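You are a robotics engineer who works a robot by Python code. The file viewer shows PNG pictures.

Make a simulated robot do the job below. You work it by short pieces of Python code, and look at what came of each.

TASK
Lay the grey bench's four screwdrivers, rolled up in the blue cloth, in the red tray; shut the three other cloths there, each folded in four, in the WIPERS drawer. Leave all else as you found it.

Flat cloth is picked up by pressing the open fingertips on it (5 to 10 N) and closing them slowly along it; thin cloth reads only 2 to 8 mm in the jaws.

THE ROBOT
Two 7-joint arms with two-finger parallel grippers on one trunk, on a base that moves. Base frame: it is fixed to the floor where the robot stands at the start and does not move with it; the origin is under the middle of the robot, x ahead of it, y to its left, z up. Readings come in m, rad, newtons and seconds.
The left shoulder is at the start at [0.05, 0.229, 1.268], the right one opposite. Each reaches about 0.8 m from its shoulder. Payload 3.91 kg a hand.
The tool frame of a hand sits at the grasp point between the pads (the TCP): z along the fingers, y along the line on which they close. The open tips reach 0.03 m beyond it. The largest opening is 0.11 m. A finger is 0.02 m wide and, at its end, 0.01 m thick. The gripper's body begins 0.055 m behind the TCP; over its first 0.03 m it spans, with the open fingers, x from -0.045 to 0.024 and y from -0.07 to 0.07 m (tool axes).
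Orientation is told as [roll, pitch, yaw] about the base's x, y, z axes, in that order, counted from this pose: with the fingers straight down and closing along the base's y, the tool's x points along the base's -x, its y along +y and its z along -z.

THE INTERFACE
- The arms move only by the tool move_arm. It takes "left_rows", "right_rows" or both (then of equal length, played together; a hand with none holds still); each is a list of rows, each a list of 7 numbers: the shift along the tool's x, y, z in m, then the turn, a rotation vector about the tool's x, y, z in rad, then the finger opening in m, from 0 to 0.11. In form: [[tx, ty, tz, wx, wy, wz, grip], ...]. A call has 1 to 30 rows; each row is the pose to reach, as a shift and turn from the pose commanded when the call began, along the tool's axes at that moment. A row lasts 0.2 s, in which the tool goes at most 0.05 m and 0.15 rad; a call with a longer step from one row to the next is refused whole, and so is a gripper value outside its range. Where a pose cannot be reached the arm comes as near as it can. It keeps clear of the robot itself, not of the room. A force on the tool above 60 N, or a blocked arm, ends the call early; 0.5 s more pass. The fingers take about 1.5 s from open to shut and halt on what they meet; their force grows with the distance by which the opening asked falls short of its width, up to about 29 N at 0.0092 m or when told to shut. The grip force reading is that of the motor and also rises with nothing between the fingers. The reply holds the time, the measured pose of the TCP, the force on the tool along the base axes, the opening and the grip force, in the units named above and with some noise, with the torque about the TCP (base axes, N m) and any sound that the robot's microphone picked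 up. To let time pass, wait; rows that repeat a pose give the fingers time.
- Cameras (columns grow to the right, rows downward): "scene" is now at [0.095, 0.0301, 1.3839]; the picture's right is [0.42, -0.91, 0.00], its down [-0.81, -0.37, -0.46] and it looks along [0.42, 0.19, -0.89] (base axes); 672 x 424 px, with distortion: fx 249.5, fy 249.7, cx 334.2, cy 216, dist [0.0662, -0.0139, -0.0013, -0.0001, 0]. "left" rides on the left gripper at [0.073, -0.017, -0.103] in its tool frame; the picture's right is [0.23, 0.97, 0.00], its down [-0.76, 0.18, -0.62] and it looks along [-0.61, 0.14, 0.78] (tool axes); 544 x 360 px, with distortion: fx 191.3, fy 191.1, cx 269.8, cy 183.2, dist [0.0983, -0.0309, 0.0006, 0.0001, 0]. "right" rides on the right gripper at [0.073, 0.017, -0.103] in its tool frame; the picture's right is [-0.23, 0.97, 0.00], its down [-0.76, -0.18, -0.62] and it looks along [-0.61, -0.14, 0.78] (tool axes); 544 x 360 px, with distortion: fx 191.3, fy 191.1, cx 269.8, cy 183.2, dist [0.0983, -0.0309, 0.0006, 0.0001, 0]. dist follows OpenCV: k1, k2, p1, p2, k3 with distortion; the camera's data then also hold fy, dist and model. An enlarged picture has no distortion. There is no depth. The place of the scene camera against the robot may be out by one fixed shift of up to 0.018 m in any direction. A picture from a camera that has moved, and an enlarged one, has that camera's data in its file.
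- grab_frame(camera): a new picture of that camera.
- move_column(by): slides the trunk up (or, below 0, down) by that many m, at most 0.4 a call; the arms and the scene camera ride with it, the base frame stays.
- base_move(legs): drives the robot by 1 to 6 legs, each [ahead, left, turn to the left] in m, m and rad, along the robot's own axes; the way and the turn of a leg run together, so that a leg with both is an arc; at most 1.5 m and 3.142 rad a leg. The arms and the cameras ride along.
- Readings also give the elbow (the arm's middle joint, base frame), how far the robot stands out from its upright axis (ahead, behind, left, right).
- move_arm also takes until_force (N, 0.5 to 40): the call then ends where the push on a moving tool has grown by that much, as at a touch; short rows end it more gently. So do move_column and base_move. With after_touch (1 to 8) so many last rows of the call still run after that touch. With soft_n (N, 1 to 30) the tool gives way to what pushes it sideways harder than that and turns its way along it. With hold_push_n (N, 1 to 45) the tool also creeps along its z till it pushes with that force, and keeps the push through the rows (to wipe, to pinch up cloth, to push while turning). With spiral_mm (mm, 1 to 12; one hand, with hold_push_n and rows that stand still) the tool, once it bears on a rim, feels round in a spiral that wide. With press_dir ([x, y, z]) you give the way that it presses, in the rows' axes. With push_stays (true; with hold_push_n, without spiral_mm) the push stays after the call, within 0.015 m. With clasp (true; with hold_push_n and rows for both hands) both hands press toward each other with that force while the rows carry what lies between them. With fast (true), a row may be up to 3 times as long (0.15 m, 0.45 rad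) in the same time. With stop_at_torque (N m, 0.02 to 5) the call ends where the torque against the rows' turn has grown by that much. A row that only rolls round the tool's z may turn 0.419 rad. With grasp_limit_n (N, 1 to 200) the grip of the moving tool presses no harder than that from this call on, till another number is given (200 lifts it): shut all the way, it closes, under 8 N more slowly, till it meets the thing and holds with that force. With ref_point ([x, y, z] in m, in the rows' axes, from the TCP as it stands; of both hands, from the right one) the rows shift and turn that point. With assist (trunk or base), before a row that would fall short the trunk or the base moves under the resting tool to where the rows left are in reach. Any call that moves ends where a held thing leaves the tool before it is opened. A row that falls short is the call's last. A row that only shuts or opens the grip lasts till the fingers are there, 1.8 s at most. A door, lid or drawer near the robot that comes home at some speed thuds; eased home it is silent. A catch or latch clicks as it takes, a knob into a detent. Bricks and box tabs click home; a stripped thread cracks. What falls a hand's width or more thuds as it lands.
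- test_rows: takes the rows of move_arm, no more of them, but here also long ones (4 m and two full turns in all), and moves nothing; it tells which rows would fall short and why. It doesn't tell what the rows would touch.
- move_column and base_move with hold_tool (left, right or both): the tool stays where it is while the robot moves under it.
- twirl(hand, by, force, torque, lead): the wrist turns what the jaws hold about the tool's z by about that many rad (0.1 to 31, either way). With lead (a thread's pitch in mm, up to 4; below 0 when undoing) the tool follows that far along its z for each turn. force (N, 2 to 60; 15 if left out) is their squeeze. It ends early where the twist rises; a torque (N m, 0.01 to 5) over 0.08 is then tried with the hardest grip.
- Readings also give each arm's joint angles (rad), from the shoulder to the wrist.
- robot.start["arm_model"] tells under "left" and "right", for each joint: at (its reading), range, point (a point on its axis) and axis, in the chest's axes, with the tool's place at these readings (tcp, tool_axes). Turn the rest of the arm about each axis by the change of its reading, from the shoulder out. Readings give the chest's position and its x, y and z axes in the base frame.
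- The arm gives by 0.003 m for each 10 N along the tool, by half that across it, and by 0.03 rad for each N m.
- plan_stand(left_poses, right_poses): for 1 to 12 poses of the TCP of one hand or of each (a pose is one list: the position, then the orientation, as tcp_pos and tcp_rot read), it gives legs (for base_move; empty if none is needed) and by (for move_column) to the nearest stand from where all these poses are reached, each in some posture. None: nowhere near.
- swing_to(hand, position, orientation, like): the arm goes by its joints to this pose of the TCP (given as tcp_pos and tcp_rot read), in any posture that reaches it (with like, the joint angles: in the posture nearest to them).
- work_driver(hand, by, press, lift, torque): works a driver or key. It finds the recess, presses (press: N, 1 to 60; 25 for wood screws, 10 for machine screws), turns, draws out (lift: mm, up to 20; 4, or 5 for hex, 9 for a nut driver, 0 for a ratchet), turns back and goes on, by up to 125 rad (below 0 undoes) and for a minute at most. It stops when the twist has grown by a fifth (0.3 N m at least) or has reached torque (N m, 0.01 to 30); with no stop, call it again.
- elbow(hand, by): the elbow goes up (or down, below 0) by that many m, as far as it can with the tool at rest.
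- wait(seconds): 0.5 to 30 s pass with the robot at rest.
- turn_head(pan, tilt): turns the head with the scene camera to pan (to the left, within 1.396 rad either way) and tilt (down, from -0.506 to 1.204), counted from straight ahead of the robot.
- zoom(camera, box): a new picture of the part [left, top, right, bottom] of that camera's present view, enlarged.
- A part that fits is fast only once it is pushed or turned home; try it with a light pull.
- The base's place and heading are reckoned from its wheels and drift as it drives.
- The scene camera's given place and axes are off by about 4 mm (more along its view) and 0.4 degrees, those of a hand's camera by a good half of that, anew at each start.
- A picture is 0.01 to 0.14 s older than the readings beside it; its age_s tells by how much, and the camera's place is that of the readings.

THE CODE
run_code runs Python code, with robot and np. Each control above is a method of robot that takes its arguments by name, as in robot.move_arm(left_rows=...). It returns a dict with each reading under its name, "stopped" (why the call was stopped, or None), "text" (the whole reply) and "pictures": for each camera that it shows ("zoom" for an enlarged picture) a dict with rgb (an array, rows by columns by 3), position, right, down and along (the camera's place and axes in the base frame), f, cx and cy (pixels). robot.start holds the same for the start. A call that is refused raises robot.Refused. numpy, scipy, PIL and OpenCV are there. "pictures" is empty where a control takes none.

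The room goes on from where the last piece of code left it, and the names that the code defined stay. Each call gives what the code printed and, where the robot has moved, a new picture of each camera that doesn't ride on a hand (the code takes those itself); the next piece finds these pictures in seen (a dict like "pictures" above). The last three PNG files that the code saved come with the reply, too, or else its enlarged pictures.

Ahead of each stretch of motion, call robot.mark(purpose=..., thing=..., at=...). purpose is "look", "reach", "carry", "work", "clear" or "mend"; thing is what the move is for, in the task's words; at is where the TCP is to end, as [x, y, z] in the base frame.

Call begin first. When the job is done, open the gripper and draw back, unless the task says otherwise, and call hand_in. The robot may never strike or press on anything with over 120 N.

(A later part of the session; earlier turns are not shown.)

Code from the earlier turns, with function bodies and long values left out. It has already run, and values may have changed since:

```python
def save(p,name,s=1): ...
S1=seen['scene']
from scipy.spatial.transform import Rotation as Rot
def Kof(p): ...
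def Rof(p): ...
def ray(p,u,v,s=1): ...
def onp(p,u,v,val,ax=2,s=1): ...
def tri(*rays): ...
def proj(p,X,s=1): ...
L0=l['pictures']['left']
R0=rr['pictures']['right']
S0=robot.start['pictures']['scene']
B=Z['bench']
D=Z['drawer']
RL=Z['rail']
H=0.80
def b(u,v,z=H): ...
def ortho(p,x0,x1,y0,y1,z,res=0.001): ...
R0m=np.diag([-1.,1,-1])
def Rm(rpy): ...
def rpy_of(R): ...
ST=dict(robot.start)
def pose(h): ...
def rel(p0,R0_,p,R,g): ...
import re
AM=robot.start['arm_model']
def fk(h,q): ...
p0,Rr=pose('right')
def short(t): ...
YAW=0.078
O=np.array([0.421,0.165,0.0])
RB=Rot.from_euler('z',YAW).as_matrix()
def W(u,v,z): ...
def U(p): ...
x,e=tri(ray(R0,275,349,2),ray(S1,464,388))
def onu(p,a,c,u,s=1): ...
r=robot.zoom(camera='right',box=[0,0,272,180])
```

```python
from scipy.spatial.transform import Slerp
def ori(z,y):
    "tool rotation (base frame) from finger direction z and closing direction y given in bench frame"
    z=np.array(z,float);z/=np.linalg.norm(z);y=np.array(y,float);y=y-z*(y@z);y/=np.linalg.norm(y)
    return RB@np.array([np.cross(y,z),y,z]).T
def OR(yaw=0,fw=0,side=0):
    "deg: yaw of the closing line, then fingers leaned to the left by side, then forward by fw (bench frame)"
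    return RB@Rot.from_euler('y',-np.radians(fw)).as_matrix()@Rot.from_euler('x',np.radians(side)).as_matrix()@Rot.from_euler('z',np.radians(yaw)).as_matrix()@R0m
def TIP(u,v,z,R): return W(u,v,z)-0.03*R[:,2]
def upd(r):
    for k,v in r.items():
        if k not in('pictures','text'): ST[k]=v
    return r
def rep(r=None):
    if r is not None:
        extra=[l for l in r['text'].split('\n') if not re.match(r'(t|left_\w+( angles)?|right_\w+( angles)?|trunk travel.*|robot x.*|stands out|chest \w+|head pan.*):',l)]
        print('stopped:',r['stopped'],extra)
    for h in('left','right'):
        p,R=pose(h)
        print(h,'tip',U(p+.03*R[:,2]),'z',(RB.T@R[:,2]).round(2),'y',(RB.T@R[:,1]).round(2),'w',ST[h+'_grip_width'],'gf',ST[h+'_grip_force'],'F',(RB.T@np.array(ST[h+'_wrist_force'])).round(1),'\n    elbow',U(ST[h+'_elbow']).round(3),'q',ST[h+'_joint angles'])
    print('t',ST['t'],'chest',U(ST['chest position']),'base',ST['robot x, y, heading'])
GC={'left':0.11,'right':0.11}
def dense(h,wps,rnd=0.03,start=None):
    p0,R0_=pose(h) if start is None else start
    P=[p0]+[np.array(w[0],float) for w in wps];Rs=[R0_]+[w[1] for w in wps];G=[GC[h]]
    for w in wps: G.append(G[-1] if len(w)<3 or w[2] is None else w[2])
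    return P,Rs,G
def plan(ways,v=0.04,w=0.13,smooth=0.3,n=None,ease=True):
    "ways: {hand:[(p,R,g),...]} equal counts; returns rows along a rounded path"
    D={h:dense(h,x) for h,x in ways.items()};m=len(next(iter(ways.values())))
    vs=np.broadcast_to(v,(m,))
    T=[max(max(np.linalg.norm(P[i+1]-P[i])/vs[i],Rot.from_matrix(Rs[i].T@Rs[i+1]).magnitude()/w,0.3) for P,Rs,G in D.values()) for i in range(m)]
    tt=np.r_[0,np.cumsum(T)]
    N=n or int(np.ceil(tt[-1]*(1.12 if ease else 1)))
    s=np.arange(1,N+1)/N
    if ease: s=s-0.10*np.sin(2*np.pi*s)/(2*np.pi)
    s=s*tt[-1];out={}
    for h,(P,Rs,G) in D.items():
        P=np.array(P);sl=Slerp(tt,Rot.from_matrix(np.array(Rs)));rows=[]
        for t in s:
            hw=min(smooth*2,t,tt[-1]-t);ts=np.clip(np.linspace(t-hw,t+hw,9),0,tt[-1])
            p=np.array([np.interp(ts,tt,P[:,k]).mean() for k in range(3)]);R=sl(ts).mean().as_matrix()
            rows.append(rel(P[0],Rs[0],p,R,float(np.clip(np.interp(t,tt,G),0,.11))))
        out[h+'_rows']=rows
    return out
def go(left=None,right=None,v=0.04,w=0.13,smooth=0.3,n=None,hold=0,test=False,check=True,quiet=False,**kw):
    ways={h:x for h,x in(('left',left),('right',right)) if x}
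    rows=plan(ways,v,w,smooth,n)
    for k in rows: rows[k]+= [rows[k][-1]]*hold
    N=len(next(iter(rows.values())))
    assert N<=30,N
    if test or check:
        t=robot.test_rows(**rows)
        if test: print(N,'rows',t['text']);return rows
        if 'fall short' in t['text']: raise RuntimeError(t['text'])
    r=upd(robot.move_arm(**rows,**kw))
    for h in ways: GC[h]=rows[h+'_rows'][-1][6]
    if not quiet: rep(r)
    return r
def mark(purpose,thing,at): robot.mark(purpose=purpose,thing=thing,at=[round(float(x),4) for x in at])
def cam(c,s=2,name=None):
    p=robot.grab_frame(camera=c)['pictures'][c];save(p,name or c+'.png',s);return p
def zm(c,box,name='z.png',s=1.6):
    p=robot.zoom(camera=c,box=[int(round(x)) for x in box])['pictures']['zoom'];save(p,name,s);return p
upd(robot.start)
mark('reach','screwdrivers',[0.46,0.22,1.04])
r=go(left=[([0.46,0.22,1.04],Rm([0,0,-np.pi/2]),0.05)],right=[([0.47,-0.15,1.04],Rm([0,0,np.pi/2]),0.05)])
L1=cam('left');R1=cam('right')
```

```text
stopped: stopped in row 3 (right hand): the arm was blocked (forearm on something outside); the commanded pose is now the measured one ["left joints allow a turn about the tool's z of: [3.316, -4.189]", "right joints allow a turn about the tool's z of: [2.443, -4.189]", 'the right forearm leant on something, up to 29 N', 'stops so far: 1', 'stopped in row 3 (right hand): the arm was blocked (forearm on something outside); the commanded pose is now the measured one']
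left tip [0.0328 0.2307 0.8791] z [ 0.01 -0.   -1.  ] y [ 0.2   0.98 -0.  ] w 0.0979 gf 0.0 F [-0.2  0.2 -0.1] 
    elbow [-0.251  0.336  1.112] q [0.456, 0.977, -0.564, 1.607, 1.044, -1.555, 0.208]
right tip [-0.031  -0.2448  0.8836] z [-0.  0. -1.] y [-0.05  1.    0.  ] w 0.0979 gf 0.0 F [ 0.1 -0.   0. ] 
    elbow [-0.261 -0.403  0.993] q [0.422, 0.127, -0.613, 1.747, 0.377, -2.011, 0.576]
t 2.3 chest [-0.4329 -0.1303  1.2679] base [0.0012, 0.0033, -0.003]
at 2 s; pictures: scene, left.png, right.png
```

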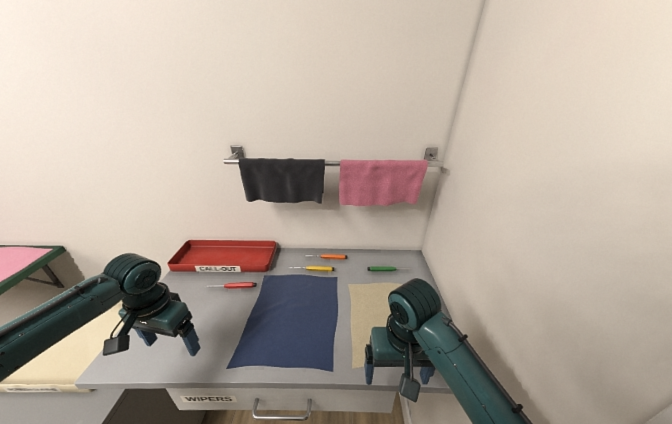

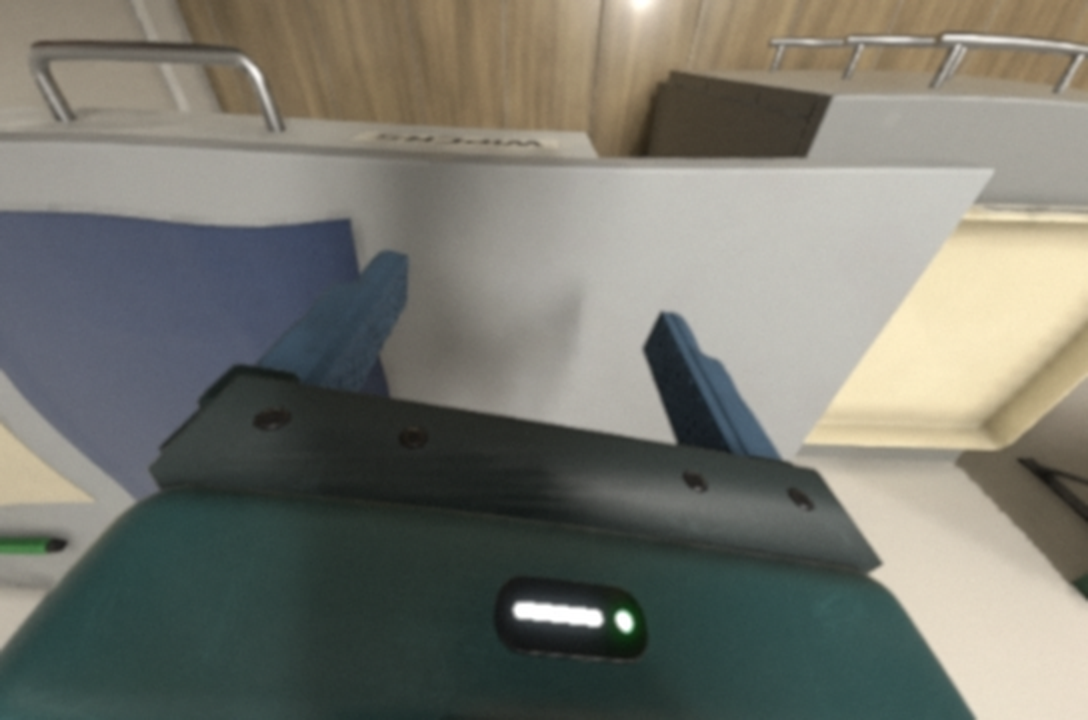

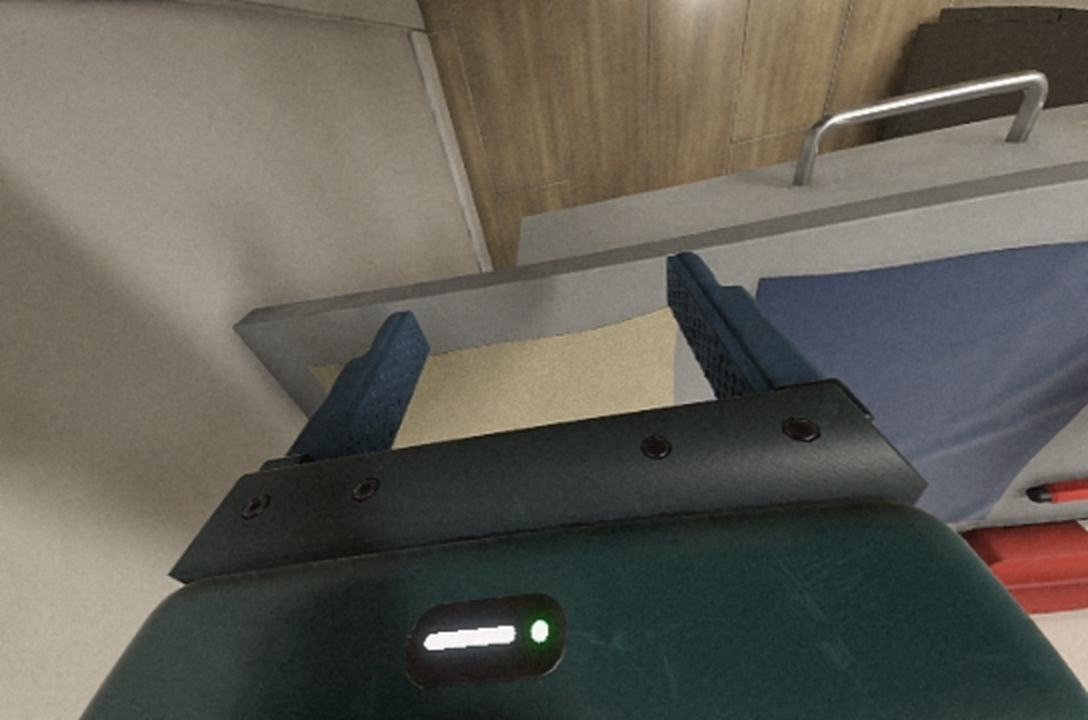

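```python
def legs_to(pts):
    x,y,th=ST['robot x, y, heading'];out=[]
    for (u,v,hd) in pts:
        p=W(u,v,0);d=np.array([p[0]-x,p[1]-y]);dt=YAW+hd-th;c,s=np.cos(th+dt/2),np.sin(th+dt/2)
        out.append([float(c*d[0]+s*d[1]),float(-s*d[0]+c*d[1]),float(dt)]);x,y,th=p[0],p[1],th+dt
    return out
lg=legs_to([(-0.29,0.05,0)]);print(lg)
mark('mend','stand clear of the side wall',W(0.12,-0.03,0.91))
r=upd(robot.base_move(legs=lg));rep(r);print(ST['stands out'])
```

```text
[[0.13378054890386154, 0.1840647172803585, 0.081]]
stopped: None ['the right forearm leant on something, up to 10 N', 'stops so far: 1']
left tip [0.1361 0.444  0.88  ] z [ 0.01 -0.   -1.  ] y [ 0.12  0.99 -0.  ] w 0.0979 gf 0.2 F [-0.4  0.2 -0.3] 
    elbow [-0.154  0.525  1.112] q [0.457, 0.976, -0.564, 1.607, 1.044, -1.557, 0.208]
right tip [ 0.1133 -0.0351  0.8829] z [-0.01  0.   -1.  ] y [-0.13  0.99  0.  ] w 0.0979 gf 0.1 F [-0.  -0.2  0.1] 
    elbow [-0.103 -0.211  0.993] q [0.422, 0.127, -0.611, 1.747, 0.375, -2.012, 0.578]
t 4.6 chest [-0.2967  0.0437  1.2678] base [0.1204, 0.1867, 0.089]
[0.48, 0.3, 0.55, 0.32]
at 5 s; pictures: scene
```

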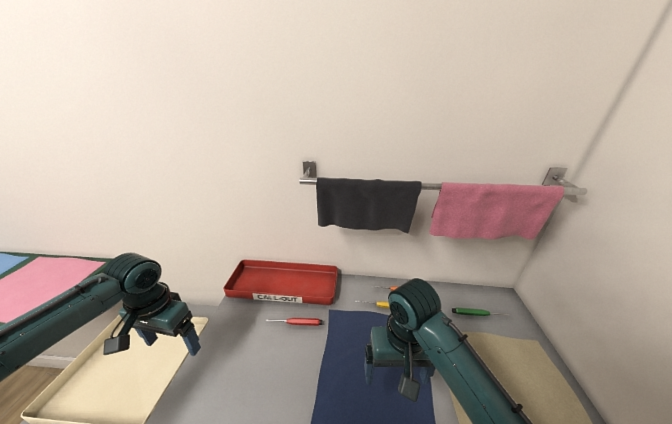

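```python
S2=seen['scene']
RL2=zm('scene',[290,140,600,270],'a.png');B2=zm('scene',[210,240,540,400],'b.png');
RD=zm('scene',[255,295,335,345],'c.png')
```

```text
at 5 s; pictures: a.png, b.png, c.png
```

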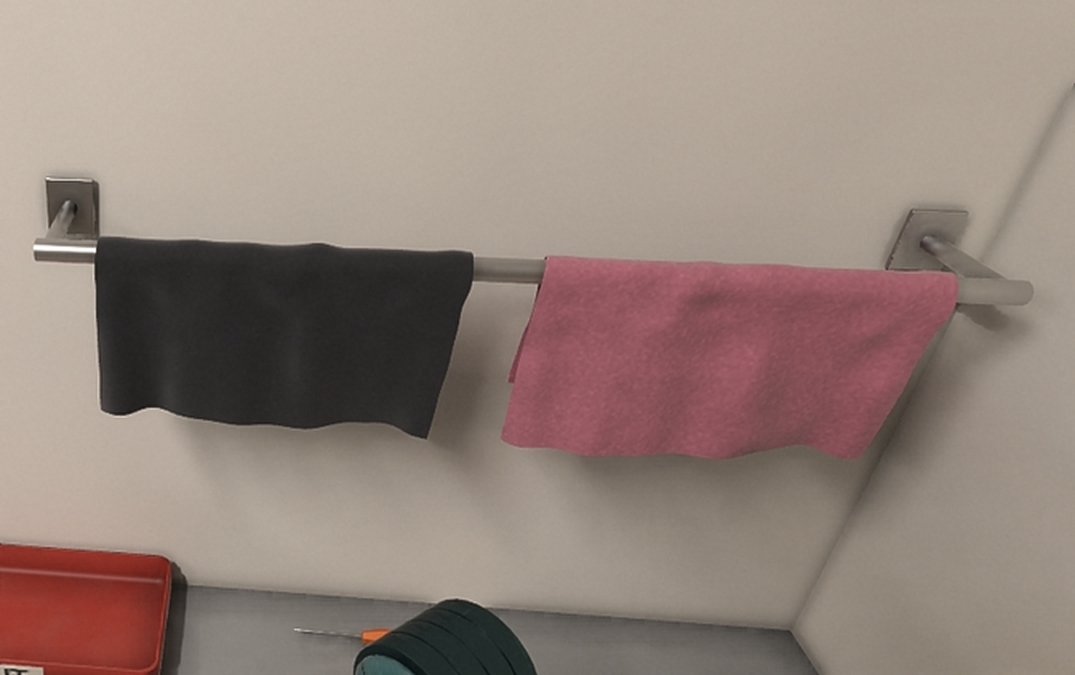

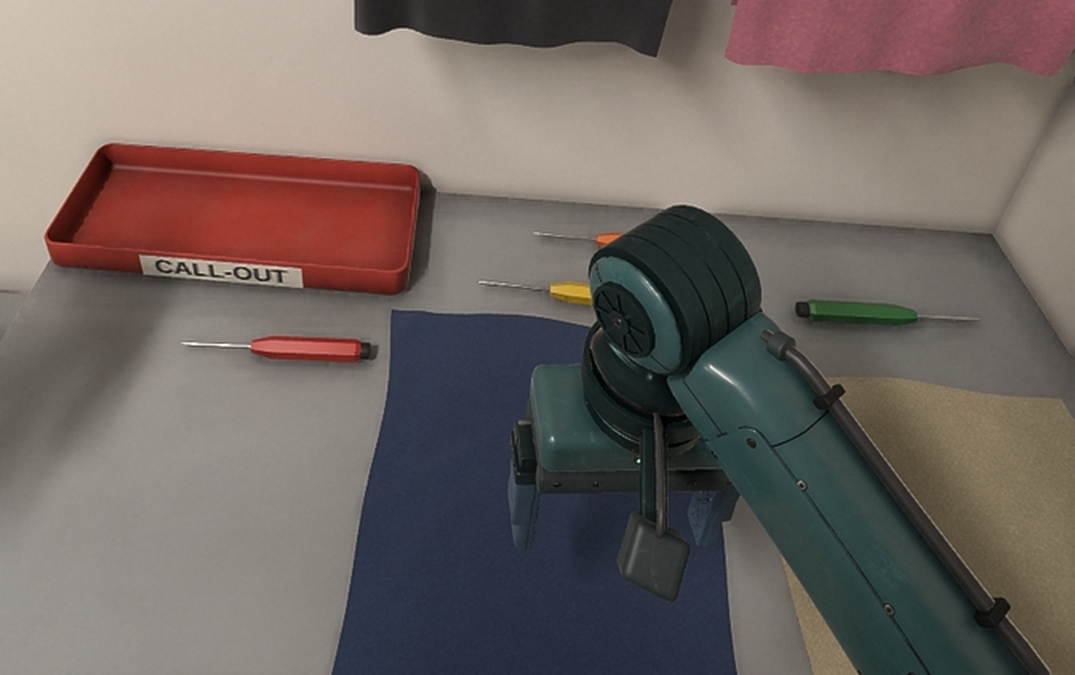

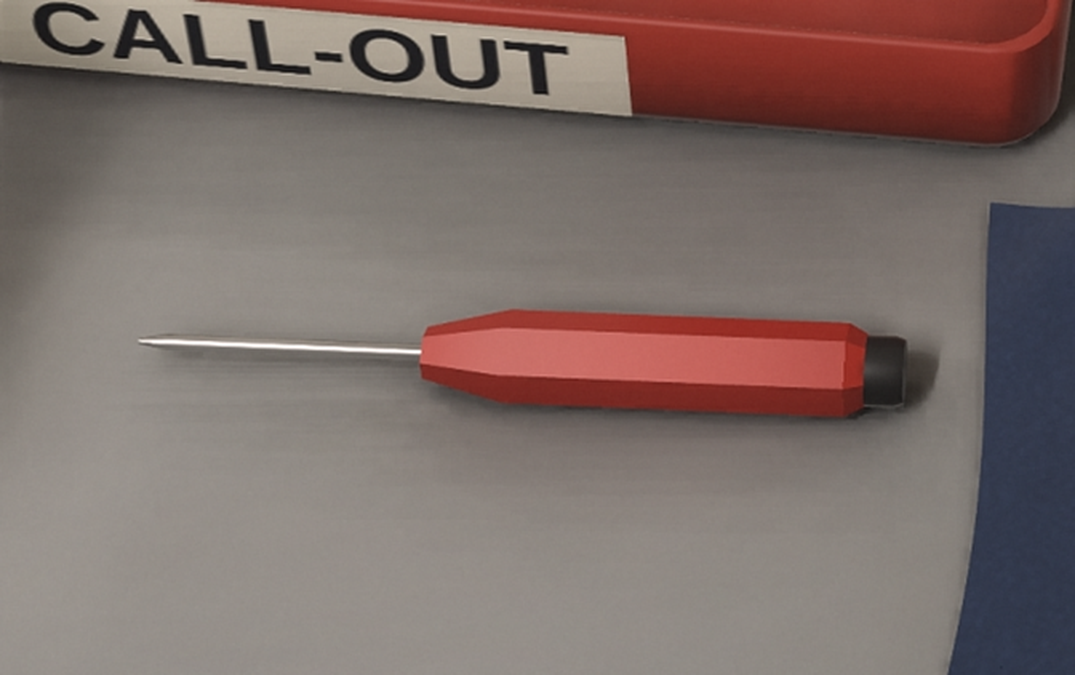

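```python
def T2(a,b,pa,pb,s=1.6):
    x,e=tri(ray(pa,*a,s),ray(pb,*b,s));return U(x),e
for n,(a,c) in dict(blueFL=((375,188),(392,310)),redtip=((181,224),(182,343)),grntip=((878,166),(979,319)),oratip=((513,123),(534,233)),back=((912,103),(993,234))).items(): print(n,T2(a,c,B,B2),U(onp(B,*a,H,s=1.6)),U(onp(B2,*c,H,s=1.6)))
for n,(a,c) in dict(railL=((57,236),(35,250)),railR=((1002,245),(1030,293)),blkTR=((491,226),(473,254)),blkBR=((477,416),(427,438)),blkBL=((153,404),(101,411)),blkTL=((120,224),(98,239)),pinkTL=((560,226),(547,257)),pinkBL=((556,419),(502,439)),pinkBR=((888,416),(859,456)),pinkTR=((934,230),(955,275)),plateL=((112,197),(70,206)),plateR=((950,207),(929,242))).items(): print(n,T2(a,c,RL,RL2))
a=onp(RD,660,315,H+.01,s=1.6);print('dia',np.linalg.norm(a-RD['position'])*(409-315)/1.6/RD['f'], U(onp(RD,137,342,H+.009,s=1.6)),U(onp(RD,421,352,H+.009,s=1.6)),U(onp(RD,500,357,H+.009,s=1.6)),U(onp(RD,850,370,H+.009,s=1.6)),U(onp(RD,905,372,H+.009,s=1.6)))
def chest(): 
    return np.array(ST['chest position']),np.array(ST['chest axes']).T
def ik(h,p,R,q0,ch=None,it=60):
    c,A=ch or chest();pl=A.T@(np.array(p)-c);Rl=A.T@R;q=np.array(q0,float);rg=np.array(AM[h]['range'])
    for _ in range(it):
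        pp,RR,pts,ax=fk(h,q);e=np.r_[pl-pp,0.3*Rot.from_matrix(Rl@RR.T).as_rotvec()]
        if np.linalg.norm(e)<2e-4: break
        J=np.r_[np.cross(ax,pp-pts).T,0.3*ax.T];free=np.ones(7,bool)
        for _ in range(3):
            Jf=J*free;dq=Jf.T@np.linalg.solve(Jf@Jf.T+1e-4*np.eye(6),e)
            bad=((q<=rg[:,0]+1e-6)&(dq<0))|((q>=rg[:,1]-1e-6)&(dq>0))
            if not bad.any():break
            free&=~bad
        q=np.clip(q+dq*min(1,0.2/np.abs(dq).max()),rg[:,0],rg[:,1])
    pp,RR,pts,ax=fk(h,q)
    return q,np.linalg.norm(e),U(c+A@pts[3])
def sim(h,wps,q=None,ch=None,start=None,show=True):
    q=np.array(ST[h+'_joint angles']) if q is None else q
    p0,R0_=pose(h) if start is None else start;vm=9
    for w in wps:
        sl=Slerp([0,1],Rot.from_matrix([R0_,w[1]]));em=0
        for s in np.linspace(0,1,9)[1:]:
            q,e,el=ik(h,p0+(np.array(w[0])-p0)*s,sl(s).as_matrix(),q,ch);vm=min(vm,el[1]);em=max(em,e)
        p0,R0_=np.array(w[0]),w[1]
        if show: print(h,'err %.4f (max %.4f)'%(e,em),'elbow',el.round(3),'minv %.3f'%vm,'q',q.round(2))
    return q,vm
def chs(u,v,z,hd=0): return W(u,v,z),Rot.from_euler('z',YAW+hd).as_matrix()
for n,p in dict(red=[0.686,0.375,0],yel=[0.785,0.128,0],ora=[0.853,0.088,0],grn=[0.808,-0.09,0]).items(): print(n,U(p))
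```

```text
blueFL (array([0.3218, 0.1236, 0.8114]), [0.0011, 0.0011]) [0.3345 0.1279 0.8   ] [0.3294 0.1254 0.8   ]
redtip (array([0.2699, 0.2969, 0.8114]), [0.0019, 0.0019]) [0.2823 0.3041 0.8   ] [0.2759 0.3022 0.8   ]
grntip (array([ 0.3688, -0.39  ,  0.8088]), [0.0002, 0.0002]) [ 0.3779 -0.3935  0.8   ] [ 0.3765 -0.3964  0.8   ]
oratip (array([ 0.4256, -0.0027,  0.8105]), [0.0002, 0.0002]) [ 0.438  -0.0006  0.8   ] [ 0.4352 -0.0035  0.8   ]
back (array([ 0.4853, -0.4585,  0.7981]), [0.0001, 0.0001]) [ 0.4831 -0.4576  0.8   ] [ 0.4831 -0.4568  0.8   ]
railL (array([0.395 , 0.2013, 1.186 ]), [0.0009, 0.0009])
railR (array([ 0.3952, -0.423 ,  1.1856]), [0.0, 0.0])
blkTR (array([ 0.3994, -0.0878,  1.1942]), [0.0002, 0.0002])
blkBR (array([ 0.3795, -0.0761,  1.0617]), [0.0008, 0.0008])
blkBL (array([0.3901, 0.1589, 1.0618]), [0.0018, 0.0018])
blkTL (array([0.3985, 0.1585, 1.194 ]), [0.0003, 0.0003])
pinkTL (array([ 0.3965, -0.1333,  1.1955]), [0.0002, 0.0002])
pinkBL (array([ 0.3959, -0.1324,  1.0521]), [0.0004, 0.0004])
pinkBR (array([ 0.3895, -0.3685,  1.0607]), [0.0002, 0.0002])
pinkTR (array([ 0.3977, -0.3777,  1.1944]), [0.0001, 0.0001])
plateL (array([0.4769, 0.1932, 1.1867]), [0.0008, 0.0008])
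plateR (array([ 0.482 , -0.4158,  1.1826]), [0.0002, 0.0002])
dia 0.02160576845308465 [0.2686 0.299  0.809 ] [0.2727 0.2389 0.809 ] [0.2733 0.2221 0.809 ] [0.2782 0.1487 0.809 ] [0.2789 0.1372 0.809 ]
red [0.2806 0.1887 0.    ]
yel [ 0.36   -0.0653  0.    ]
ora [ 0.4247 -0.1104  0.    ]
grn [ 0.366  -0.2844  0.    ]
at 5 s; pictures: none, as the robot has not moved
```

```python
def wp(u,v,z,R,g=None): return (TIP(u,v,z,R),R,g)
def dist_wrist(h,w,ch):
    c,A=ch;sh=c+A@np.array([0.05,0.229 if h=='left' else -0.229,0]);wr=w[0]-0.19*w[1][:,2];return np.linalg.norm(wr-sh),U(wr)
for cu in(-0.297,-0.265,-0.25):
  for cz in (1.15,1.1,1.05):
    ch=chs(cu,0.044,cz);o=[]
    for h,w in [('left',wp(.275,.19,.803,OR(-90))),('right',wp(.36,-.05,.803,OR(90,10))),('right',wp(.425,-.11,.803,OR(90,15,10))),('right',wp(.366,-.284,.803,OR(90,10)))]:
        o.append(round(dist_wrist(h,w,ch)[0],3))
    print(cu,cz,o)
```

```text
-0.297 1.15 [np.float64(0.544), np.float64(0.599), np.float64(0.632), np.float64(0.598)]
-0.297 1.1 [np.float64(0.534), np.float64(0.59), np.float64(0.623), np.float64(0.589)]
-0.297 1.05 [np.float64(0.529), np.float64(0.585), np.float64(0.618), np.float64(0.584)]
-0.265 1.15 [np.float64(0.513), np.float64(0.569), np.float64(0.601), np.float64(0.567)]
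-0.265 1.1 [np.float64(0.503), np.float64(0.559), np.float64(0.592), np.float64(0.558)]
-0.265 1.05 [np.float64(0.498), np.float64(0.554), np.float64(0.586), np.float64(0.553)]
-0.25 1.15 [np.float64(0.499), np.float64(0.555), np.float64(0.587), np.float64(0.553)]
-0.25 1.1 [np.float64(0.488), np.float64(0.545), np.float64(0.577), np.float64(0.543)]
-0.25 1.05 [np.float64(0.483), np.float64(0.54), np.float64(0.571), np.float64(0.538)]
at 5 s; pictures: none, as the robot has not moved
```

```python
wl=[wp(.19,.19,1.02,OR(-90),.05)];wr=[wp(.23,-.12,1.02,OR(90,10),.05)]
sim('left',wl);sim('right',wr)
GC.update(left=.098,right=.098)
_=go(left=wl,right=wr,test=True)
```

```text
left err 0.0000 (max 0.0000) elbow [0.002 0.401 1.137] minv 0.401 q [ 1.05  0.47 -0.92  1.63  1.1  -1.95 -0.66]
right err 0.0000 (max 0.0000) elbow [-0.006 -0.311  1.114] minv -0.311 q [ 0.95  0.47 -0.77  1.65  0.86 -1.91 -0.79]
13 rows every row is in reach
at 5 s; pictures: scene
```

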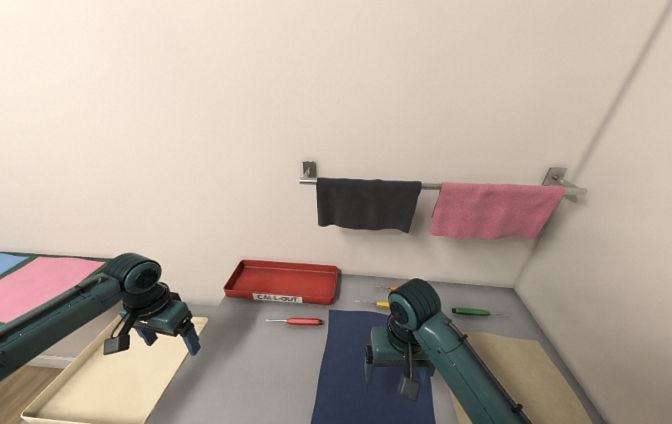

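```python
mark('reach','screwdrivers',wl[0][0])
r=go(left=wl,right=wr)
L1=cam('left');R1=cam('right')
```

```text
stopped: None ["left joints allow a turn about the tool's z of: [2.443, -3.665]", "right joints allow a turn about the tool's z of: [3.84, -2.443]", 'stops so far: 1']
left tip [0.1899 0.1907 1.0191] z [-0.  0. -1.] y [ 1.  0. -0.] w 0.05 gf 0.0 F [-0.2  0.6  0.2] 
    elbow [0.01  0.423 1.179] q [1.213, 0.552, -1.166, 1.632, 1.272, -1.794, -0.593]
right tip [ 0.2306 -0.1188  1.0199] z [ 0.18 -0.   -0.98] y [-0.98  0.   -0.18] w 0.05 gf 0.1 F [-0.1 -0.1  0. ] 
    elbow [ 0.003 -0.338  1.158] q [1.11, 0.581, -1.025, 1.655, 1.054, -1.754, -0.682]
t 7.7 chest [-0.2963  0.0444  1.2675] base [0.1207, 0.1871, 0.089]
at 8 s; pictures: scene, left.png, right.png
```

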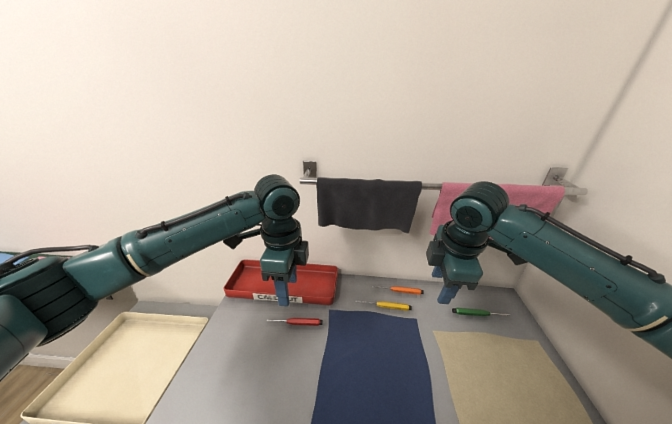

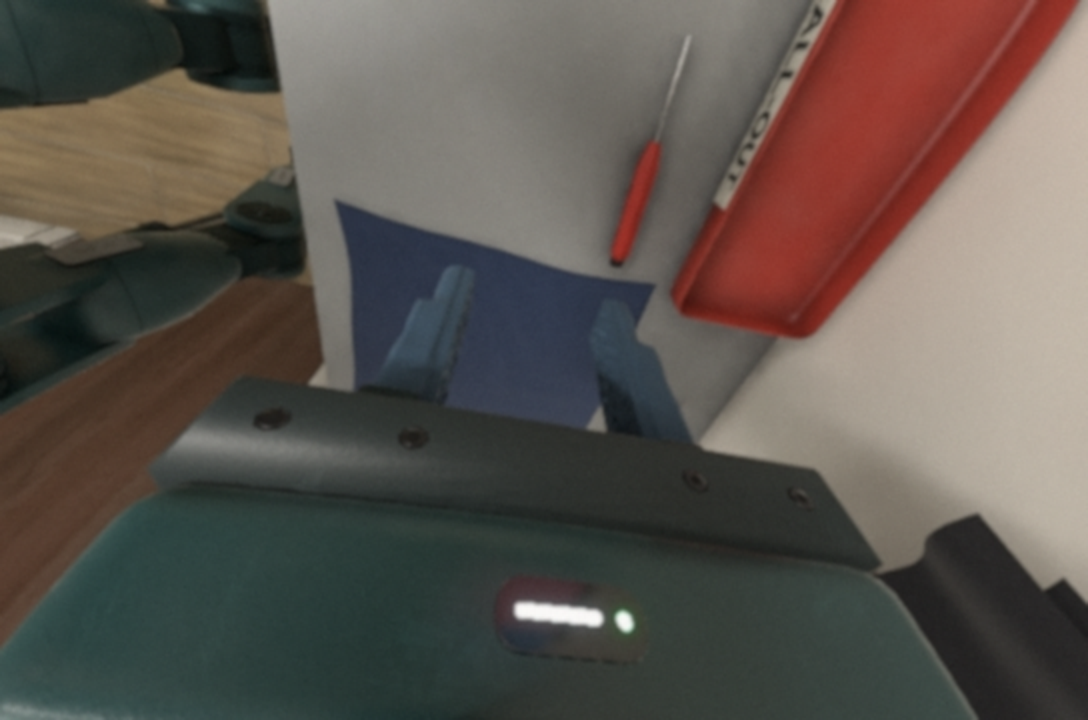

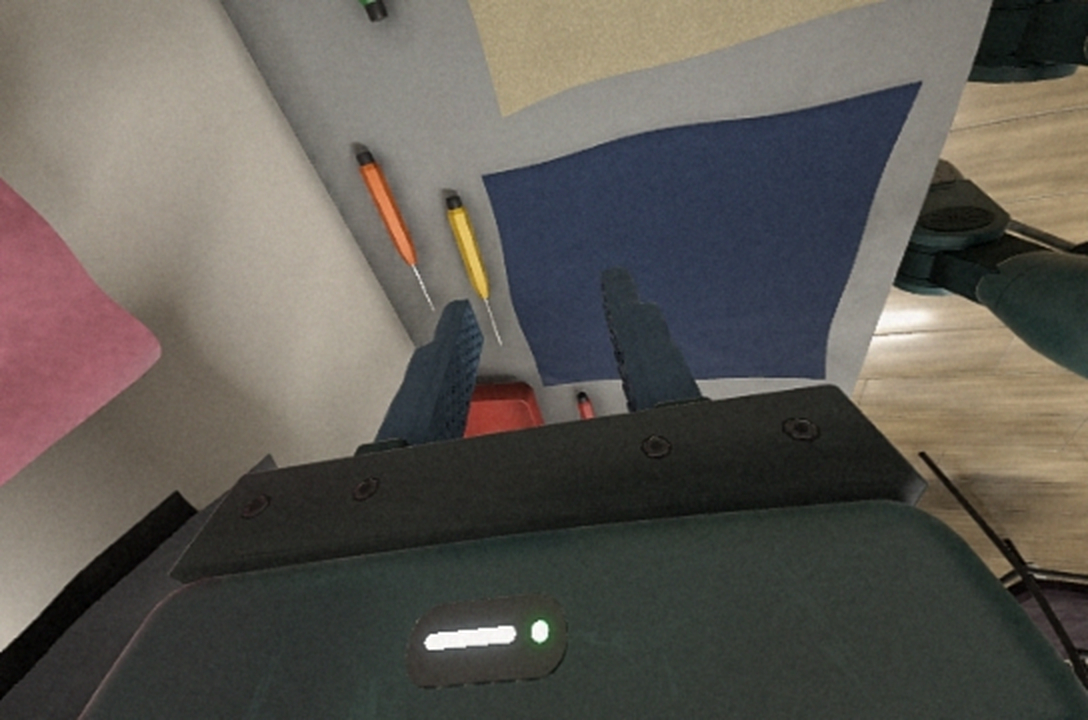

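```python
S3=seen['scene']
B3=zm('scene',[255,265,525,424],'b.png')
ZR=zm('right',[150,50,320,190],'r.png');ZL=zm('left',[240,0,400,150],'l.png')
```

```text
at 8 s; pictures: b.png, r.png, l.png
```

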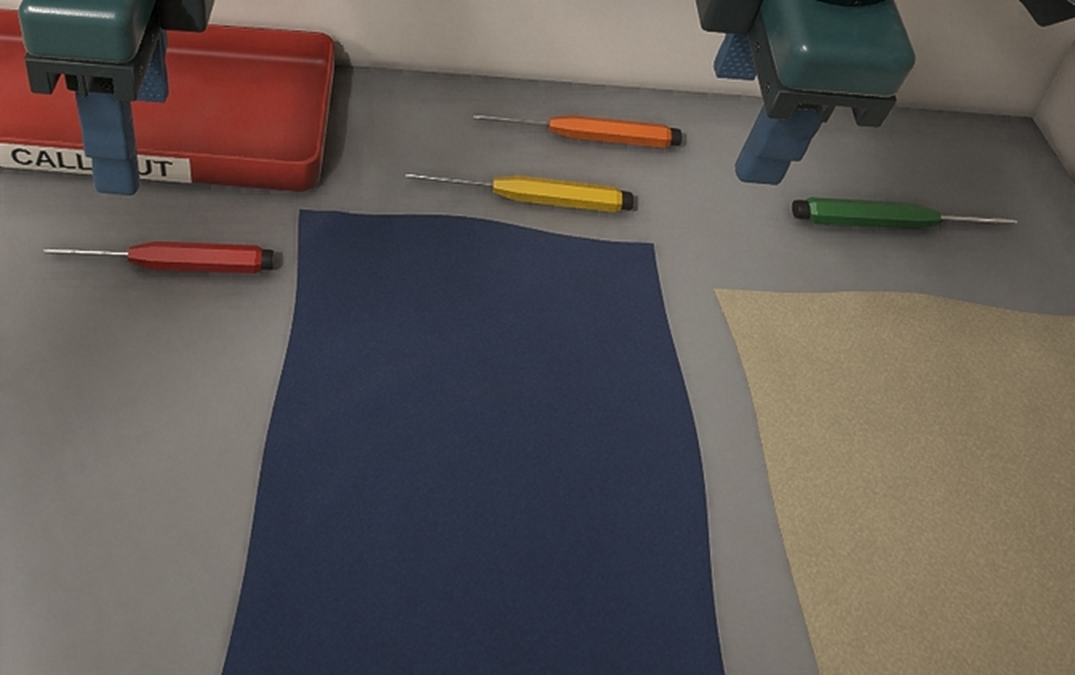

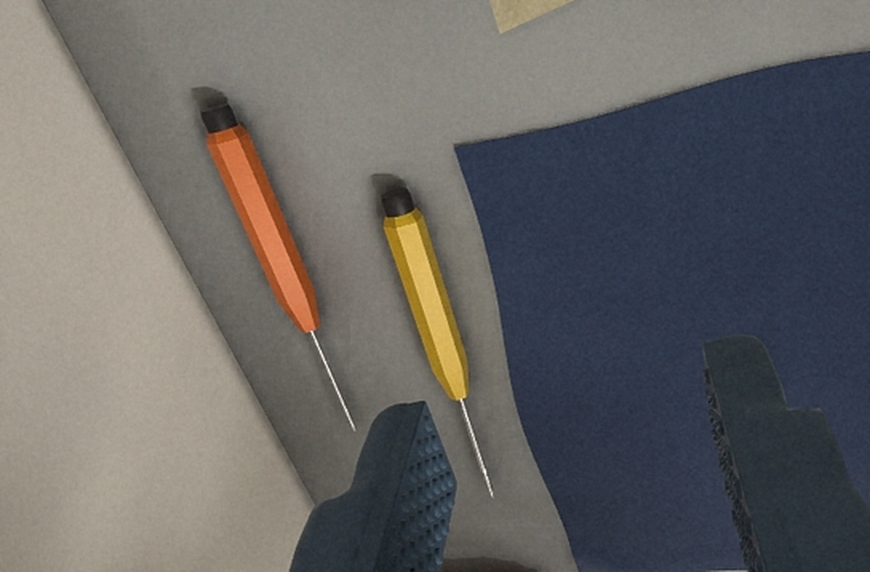

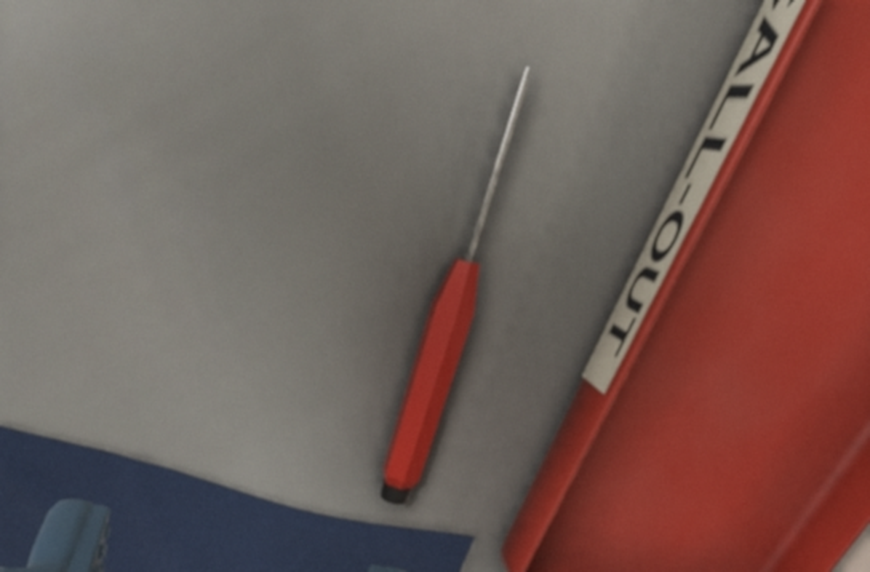

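```python
def T(*a):
    x,e=tri(*[ray(*k) for k in a]);return U(x),e
print('blueFL',T((B3,300,210,1.6),(ZL,474,537,1.6),(R1,543,386,2)),T((ZL,474,537,1.6),(R1,543,386,2)))
print('blueNL',T((L1,335,200,2),(R1,825,377,2)))
print('blueFR',T((B3,654,243,1.6),(ZR,454,145,1.6)))
print('yelFL',T((B3,714,289,1.6),(ZR,500,33,1.6)))
print('redtip',T((B3,43,251,1.6),(ZL,528,67,1.6)))
print('redneck',T((B3,129,255,1.6),(ZL,469,261,1.6)))
print('yeltip',T((B3,405,176,1.6),(ZR,493,497,1.6)),'neck',T((B3,493,185,1.6),(ZR,460,399,1.6)))
print('oratip',T((B3,473,117,1.6),(ZR,355,431,1.6)),'neck',T((B3,550,124,1.6),(ZR,312,331,1.6)))
for n,p,pts in [('redL',ZL,[(528,67),(469,261),(394,496)]),('yelR',ZR,[(493,497),(460,399),(395,196)]),('oraR',ZR,[(355,431),(312,331),(215,112)]),('grnS',B3,[(1017,222),(941,218),(795,209)]),('yelS',B3,[(405,176),(493,185),(632,201)]),('redS',B3,[(43,251),(129,255),(274,259)])]:
    print(n,[U(onp(p,*q,0.81,s=1.6)) for q in pts])
print('blue',[U(onp(R1,*q,0.801,s=2)) for q in[(921,82),(483,176),(543,386),(825,377)]],U(onp(L1,335,200,.801,s=2)))
print('wall',U(onp(ZR,42,0,.8,s=1.6)),U(onp(ZR,315,503,.8,s=1.6)))
```

```text
blueFL (array([0.3246, 0.1231, 0.8028]), [0.0026, 0.0011, 0.0017]) (array([0.3242, 0.1219, 0.8018]), [0.0001, 0.0001])
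blueNL (array([0.0264, 0.1293, 0.8013]), [0.0, 0.0])
blueFR (array([ 0.3186, -0.1268,  0.8117]), [0.0009, 0.0009])
yelFL (array([ 0.288 , -0.1605,  0.8112]), [0.0003, 0.0003])
redtip (array([0.2629, 0.2932, 0.8195]), [0.0024, 0.0024])
redneck (array([0.2679, 0.235 , 0.8168]), [0.0016, 0.0016])
yeltip (array([0.3583, 0.0489, 0.8089]), [0.0021, 0.0021]) neck (array([ 0.3536, -0.0159,  0.8143]), [0.0014, 0.0014])
oratip (array([ 0.4203, -0.0027,  0.8109]), [0.0023, 0.0023]) neck (array([ 0.4144, -0.0622,  0.8168]), [0.0021, 0.0021])
redL [array([0.267, 0.292, 0.81 ]), array([0.271 , 0.2332, 0.81  ]), array([0.2761, 0.136 , 0.81  ])]
yelR [array([0.3556, 0.0464, 0.81  ]), array([ 0.3543, -0.0146,  0.81  ]), array([ 0.3507, -0.1128,  0.81  ])]
oraR [array([ 0.4184, -0.0037,  0.81  ]), array([ 0.4167, -0.0607,  0.81  ]), array([ 0.415 , -0.1583,  0.81  ])]
grnS [array([ 0.3669, -0.3893,  0.81  ]), array([ 0.3646, -0.3363,  0.81  ]), array([ 0.3611, -0.2338,  0.81  ])]
yelS [array([0.3599, 0.0497, 0.81  ]), array([ 0.3588, -0.0159,  0.81  ]), array([ 0.3554, -0.1168,  0.81  ])]
redS [array([0.2678, 0.2987, 0.81  ]), array([0.2712, 0.2381, 0.81  ]), array([0.2791, 0.1372, 0.81  ])]
blue [array([ 0.0231, -0.1174,  0.801 ]), array([ 0.3209, -0.124 ,  0.801 ]), array([0.3243, 0.1225, 0.801 ]), array([0.0262, 0.1297, 0.801 ])] [0.0262 0.1292 0.801 ]
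wall [ 0.4742 -0.2092  0.8   ] [0.4717 0.0465 0.8   ]
at 8 s; pictures: none, as the robot has not moved
```

```python
SCO=RB@np.array([0.0025,0.001,-0.010])
def fix(p):
    q=dict(p);q['position']=np.array(p['position'])+SCO;return q
mark('reach','screwdrivers',W(0.235,0.19,0.90))
r=upd(robot.move_column(by=-0.15));rep(r)
r=upd(robot.base_move(legs=[[0.045,0,-0.011]]));rep(r);print(ST['stands out'],ST['chest axes'])
L2=cam('left');R2=cam('right')
```

```text
stopped: None ['stops so far: 1']
left tip [0.1902 0.1908 0.8711] z [ 0.  0. -1.] y [ 1. -0.  0.] w 0.05 gf 0.1 F [-0.1  0.2 -0.1] 
    elbow [0.01  0.423 1.03 ] q [1.215, 0.552, -1.162, 1.632, 1.274, -1.796, -0.597]
right tip [ 0.2305 -0.119   0.8716] z [ 0.18 -0.   -0.98] y [-0.98 -0.   -0.18] w 0.05 gf 0.1 F [-0.3 -0.1 -0.1] 
    elbow [ 0.003 -0.338  1.008] q [1.112, 0.581, -1.023, 1.656, 1.056, -1.756, -0.682]
t 10.1 chest [-0.2965  0.0443  1.1176] base [0.1207, 0.1871, 0.089]
stopped: None ['stops so far: 1']
left tip [0.2356 0.1864 0.8698] z [ 0.  0. -1.] y [ 1.   -0.01  0.  ] w 0.05 gf 0.1 F [ 0.2  0.1 -0.3] 
    elbow [0.057 0.421 1.029] q [1.215, 0.552, -1.164, 1.632, 1.274, -1.794, -0.599]
right tip [ 0.273  -0.124   0.8706] z [ 0.18 -0.   -0.98] y [-0.98  0.01 -0.18] w 0.05 gf 0.0 F [-0.1 -0.1 -0.1] 
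    elbow [ 0.043 -0.34   1.008] q [1.11, 0.581, -1.023, 1.656, 1.056, -1.756, -0.682]
t 11.3 chest [-0.2522  0.045   1.1175] base [0.1658, 0.191, 0.076]
[0.57, 0.3, 0.45, 0.46] [[0.997, 0.077, -0.0004], [-0.077, 0.997, 0.0], [0.0004, 0.0, 1.0]]
at 11 s; pictures: scene, left.png, right.png
```

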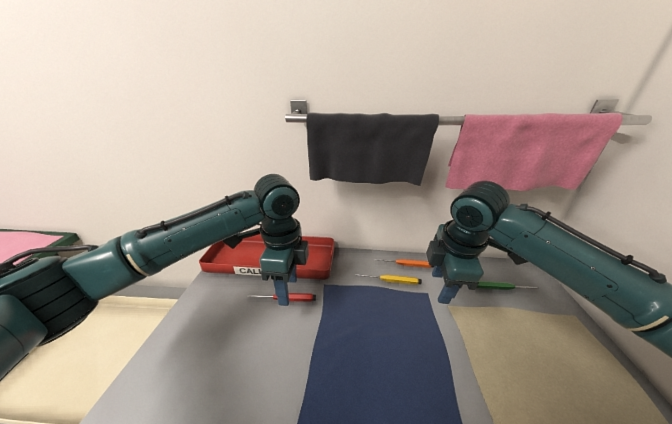

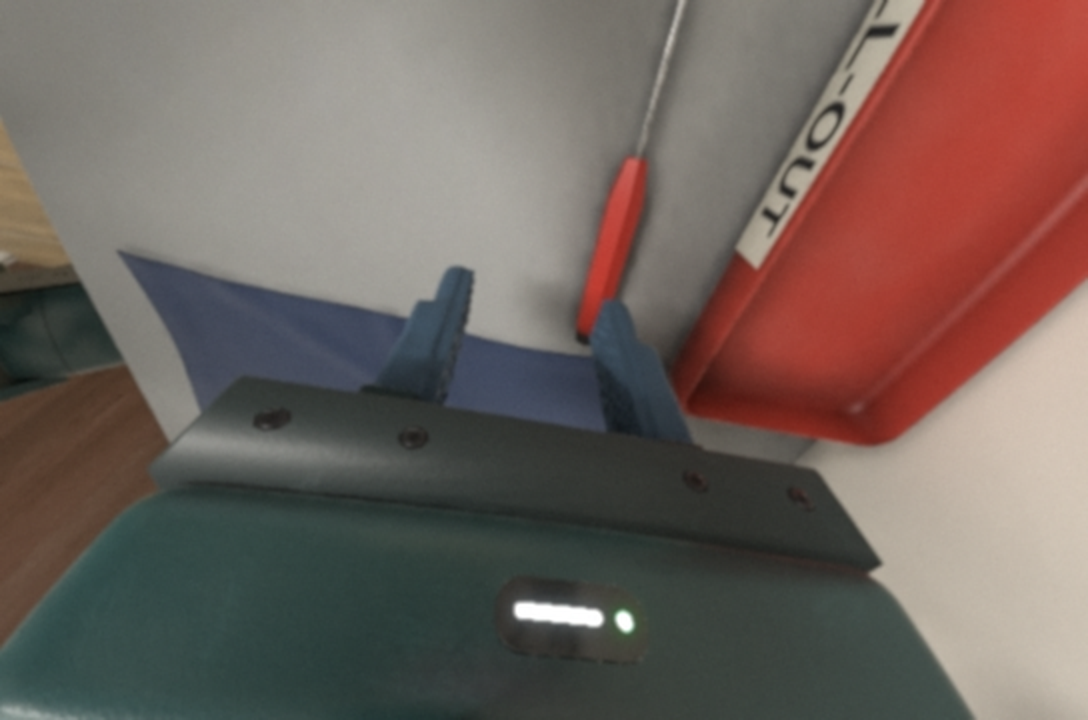

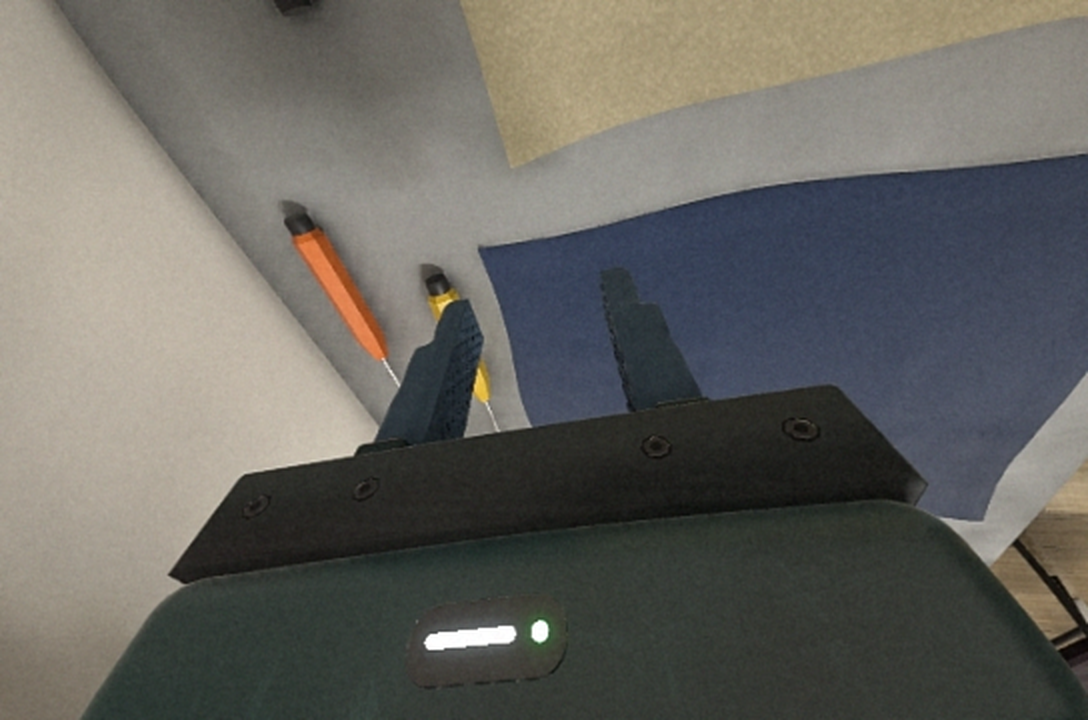

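```python
S4=fix(seen['scene'])
def P2(p,pts,z,s=2): return np.array([U(onp(p,*q,z,s=s)) for q in pts])
print('red',P2(L2,[(637,160),(583,337)],.81),T((L2,637,160,2),(ZL,469,261,1.6)))
print('ora',P2(R2,[(383,358),(296,220)],.81),'yel',P2(R2,[(487,402),(435,282)],.81),'grn',P2(R2,[(295,10)],.81))
print('blue',P2(R2,[(479,246),(984,520)],.801),P2(L2,[(118,250)],.801))
G=fix(zm('scene',[440,260,560,320],'g.png'))
def ik(h,p,R,q0,ch=None,it=60,j6=1.74):
    c,A=ch or chest();pl=A.T@(np.array(p)-c);Rl=A.T@R;q=np.array(q0,float);rg=np.array(AM[h]['range']);rg[5]=[-j6,j6]
    q=np.clip(q,rg[:,0],rg[:,1])
    for _ in range(it):
        pp,RR,pts,ax=fk(h,q);e=np.r_[pl-pp,0.3*Rot.from_matrix(Rl@RR.T).as_rotvec()]
        if np.linalg.norm(e)<2e-4: break
        J=np.r_[np.cross(ax,pp-pts).T,0.3*ax.T];free=np.ones(7,bool)
        for _ in range(3):
            Jf=J*free;dq=Jf.T@np.linalg.solve(Jf@Jf.T+1e-4*np.eye(6),e)
            bad=((q<=rg[:,0]+1e-6)&(dq<0))|((q>=rg[:,1]-1e-6)&(dq>0))
            if not bad.any():break
            free&=~bad
        q=np.clip(q+dq*min(1,0.2/np.abs(dq).max()),rg[:,0],rg[:,1])
    pp,RR,pts,ax=fk(h,q)
    return q,np.linalg.norm(e),U(c+A@pts[3])
sim('right',[wp(.35,-.283,.84,OR(90,5)),wp(.355,-.283,.803,OR(90,5)),wp(.33,-.27,.86,OR(90,5)),wp(.23,-.15,.87,OR(0)),wp(.154,-.025,.85,OR(-90)),wp(.154,-.025,.805,OR(-90))])
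sim('right',[wp(.154,-.025,.805,OR(90)),wp(.05,-.105,.80,OR(90))])
sim('right',[wp(.154,-.025,.805,OR(90)),wp(.05,-.105,.80,OR(90))],ch=chs(-.25,.045,1.25))
```

```text
red [[0.2693 0.2336 0.81  ]
 [0.2729 0.1386 0.81  ]] (array([0.2671, 0.2347, 0.821 ]), [0.0008, 0.0008])
ora [[ 0.4159 -0.0619  0.81  ]
 [ 0.4143 -0.1577  0.81  ]] yel [[ 0.3535 -0.0134  0.81  ]
 [ 0.3517 -0.1123  0.81  ]] grn [[ 0.3574 -0.2277  0.81  ]]
blue [[ 0.3217 -0.1254  0.801 ]
 [ 0.0268  0.1308  0.801 ]] [[0.0264 0.1322 0.801 ]]
right err 0.0000 (max 0.0000) elbow [ 0.041 -0.357  1.03 ] minv -0.362 q [ 1.19  0.64 -1.01  1.07  1.12 -1.61 -1.26]
right err 0.0000 (max 0.0000) elbow [ 0.042 -0.348  1.018] minv -0.362 q [ 1.14  0.61 -1.02  0.99  1.1  -1.53 -1.29]
right err 0.0001 (max 0.0001) elbow [ 0.031 -0.37   1.032] minv -0.370 q [ 1.18  0.7  -0.99  1.23  1.14 -1.67 -1.17]
right err 0.0000 (max 0.0001) elbow [ 0.033 -0.373  1.044] minv -0.376 q [ 1.24  0.71 -1.21  1.69  1.34 -1.74  0.91]
right err 0.0000 (max 0.0000) elbow [ 0.066 -0.309  1.025] minv -0.376 q [ 1.22  0.48 -1.32  1.88  1.3  -1.74  2.91]
right err 0.0001 (max 0.0001) elbow [ 0.059 -0.31   1.005] minv -0.376 q [ 1.15  0.48 -1.38  1.84  1.21 -1.66  2.88]
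right err 0.0000 (max 0.0001) elbow [ 0.05  -0.304  0.983] minv -0.341 q [ 1.06  0.46 -1.27  1.84  1.14 -1.74 -0.29]
right err 0.0000 (max 0.0000) elbow [-0.017 -0.396  0.986] minv -0.396 q [ 0.93  0.81 -1.28  2.31  1.12 -1.71 -0.17]
right err 0.0000 (max 0.0000) elbow [ 0.006 -0.286  1.042] minv -0.330 q [ 0.76  0.4  -1.25  1.62  0.84 -1.56 -0.46]
right err 0.0000 (max 0.0000) elbow [-0.065 -0.381  1.052] minv -0.381 q [ 0.57  0.75 -1.28  2.06  0.76 -1.51 -0.35]
at 11 s; pictures: g.png
```

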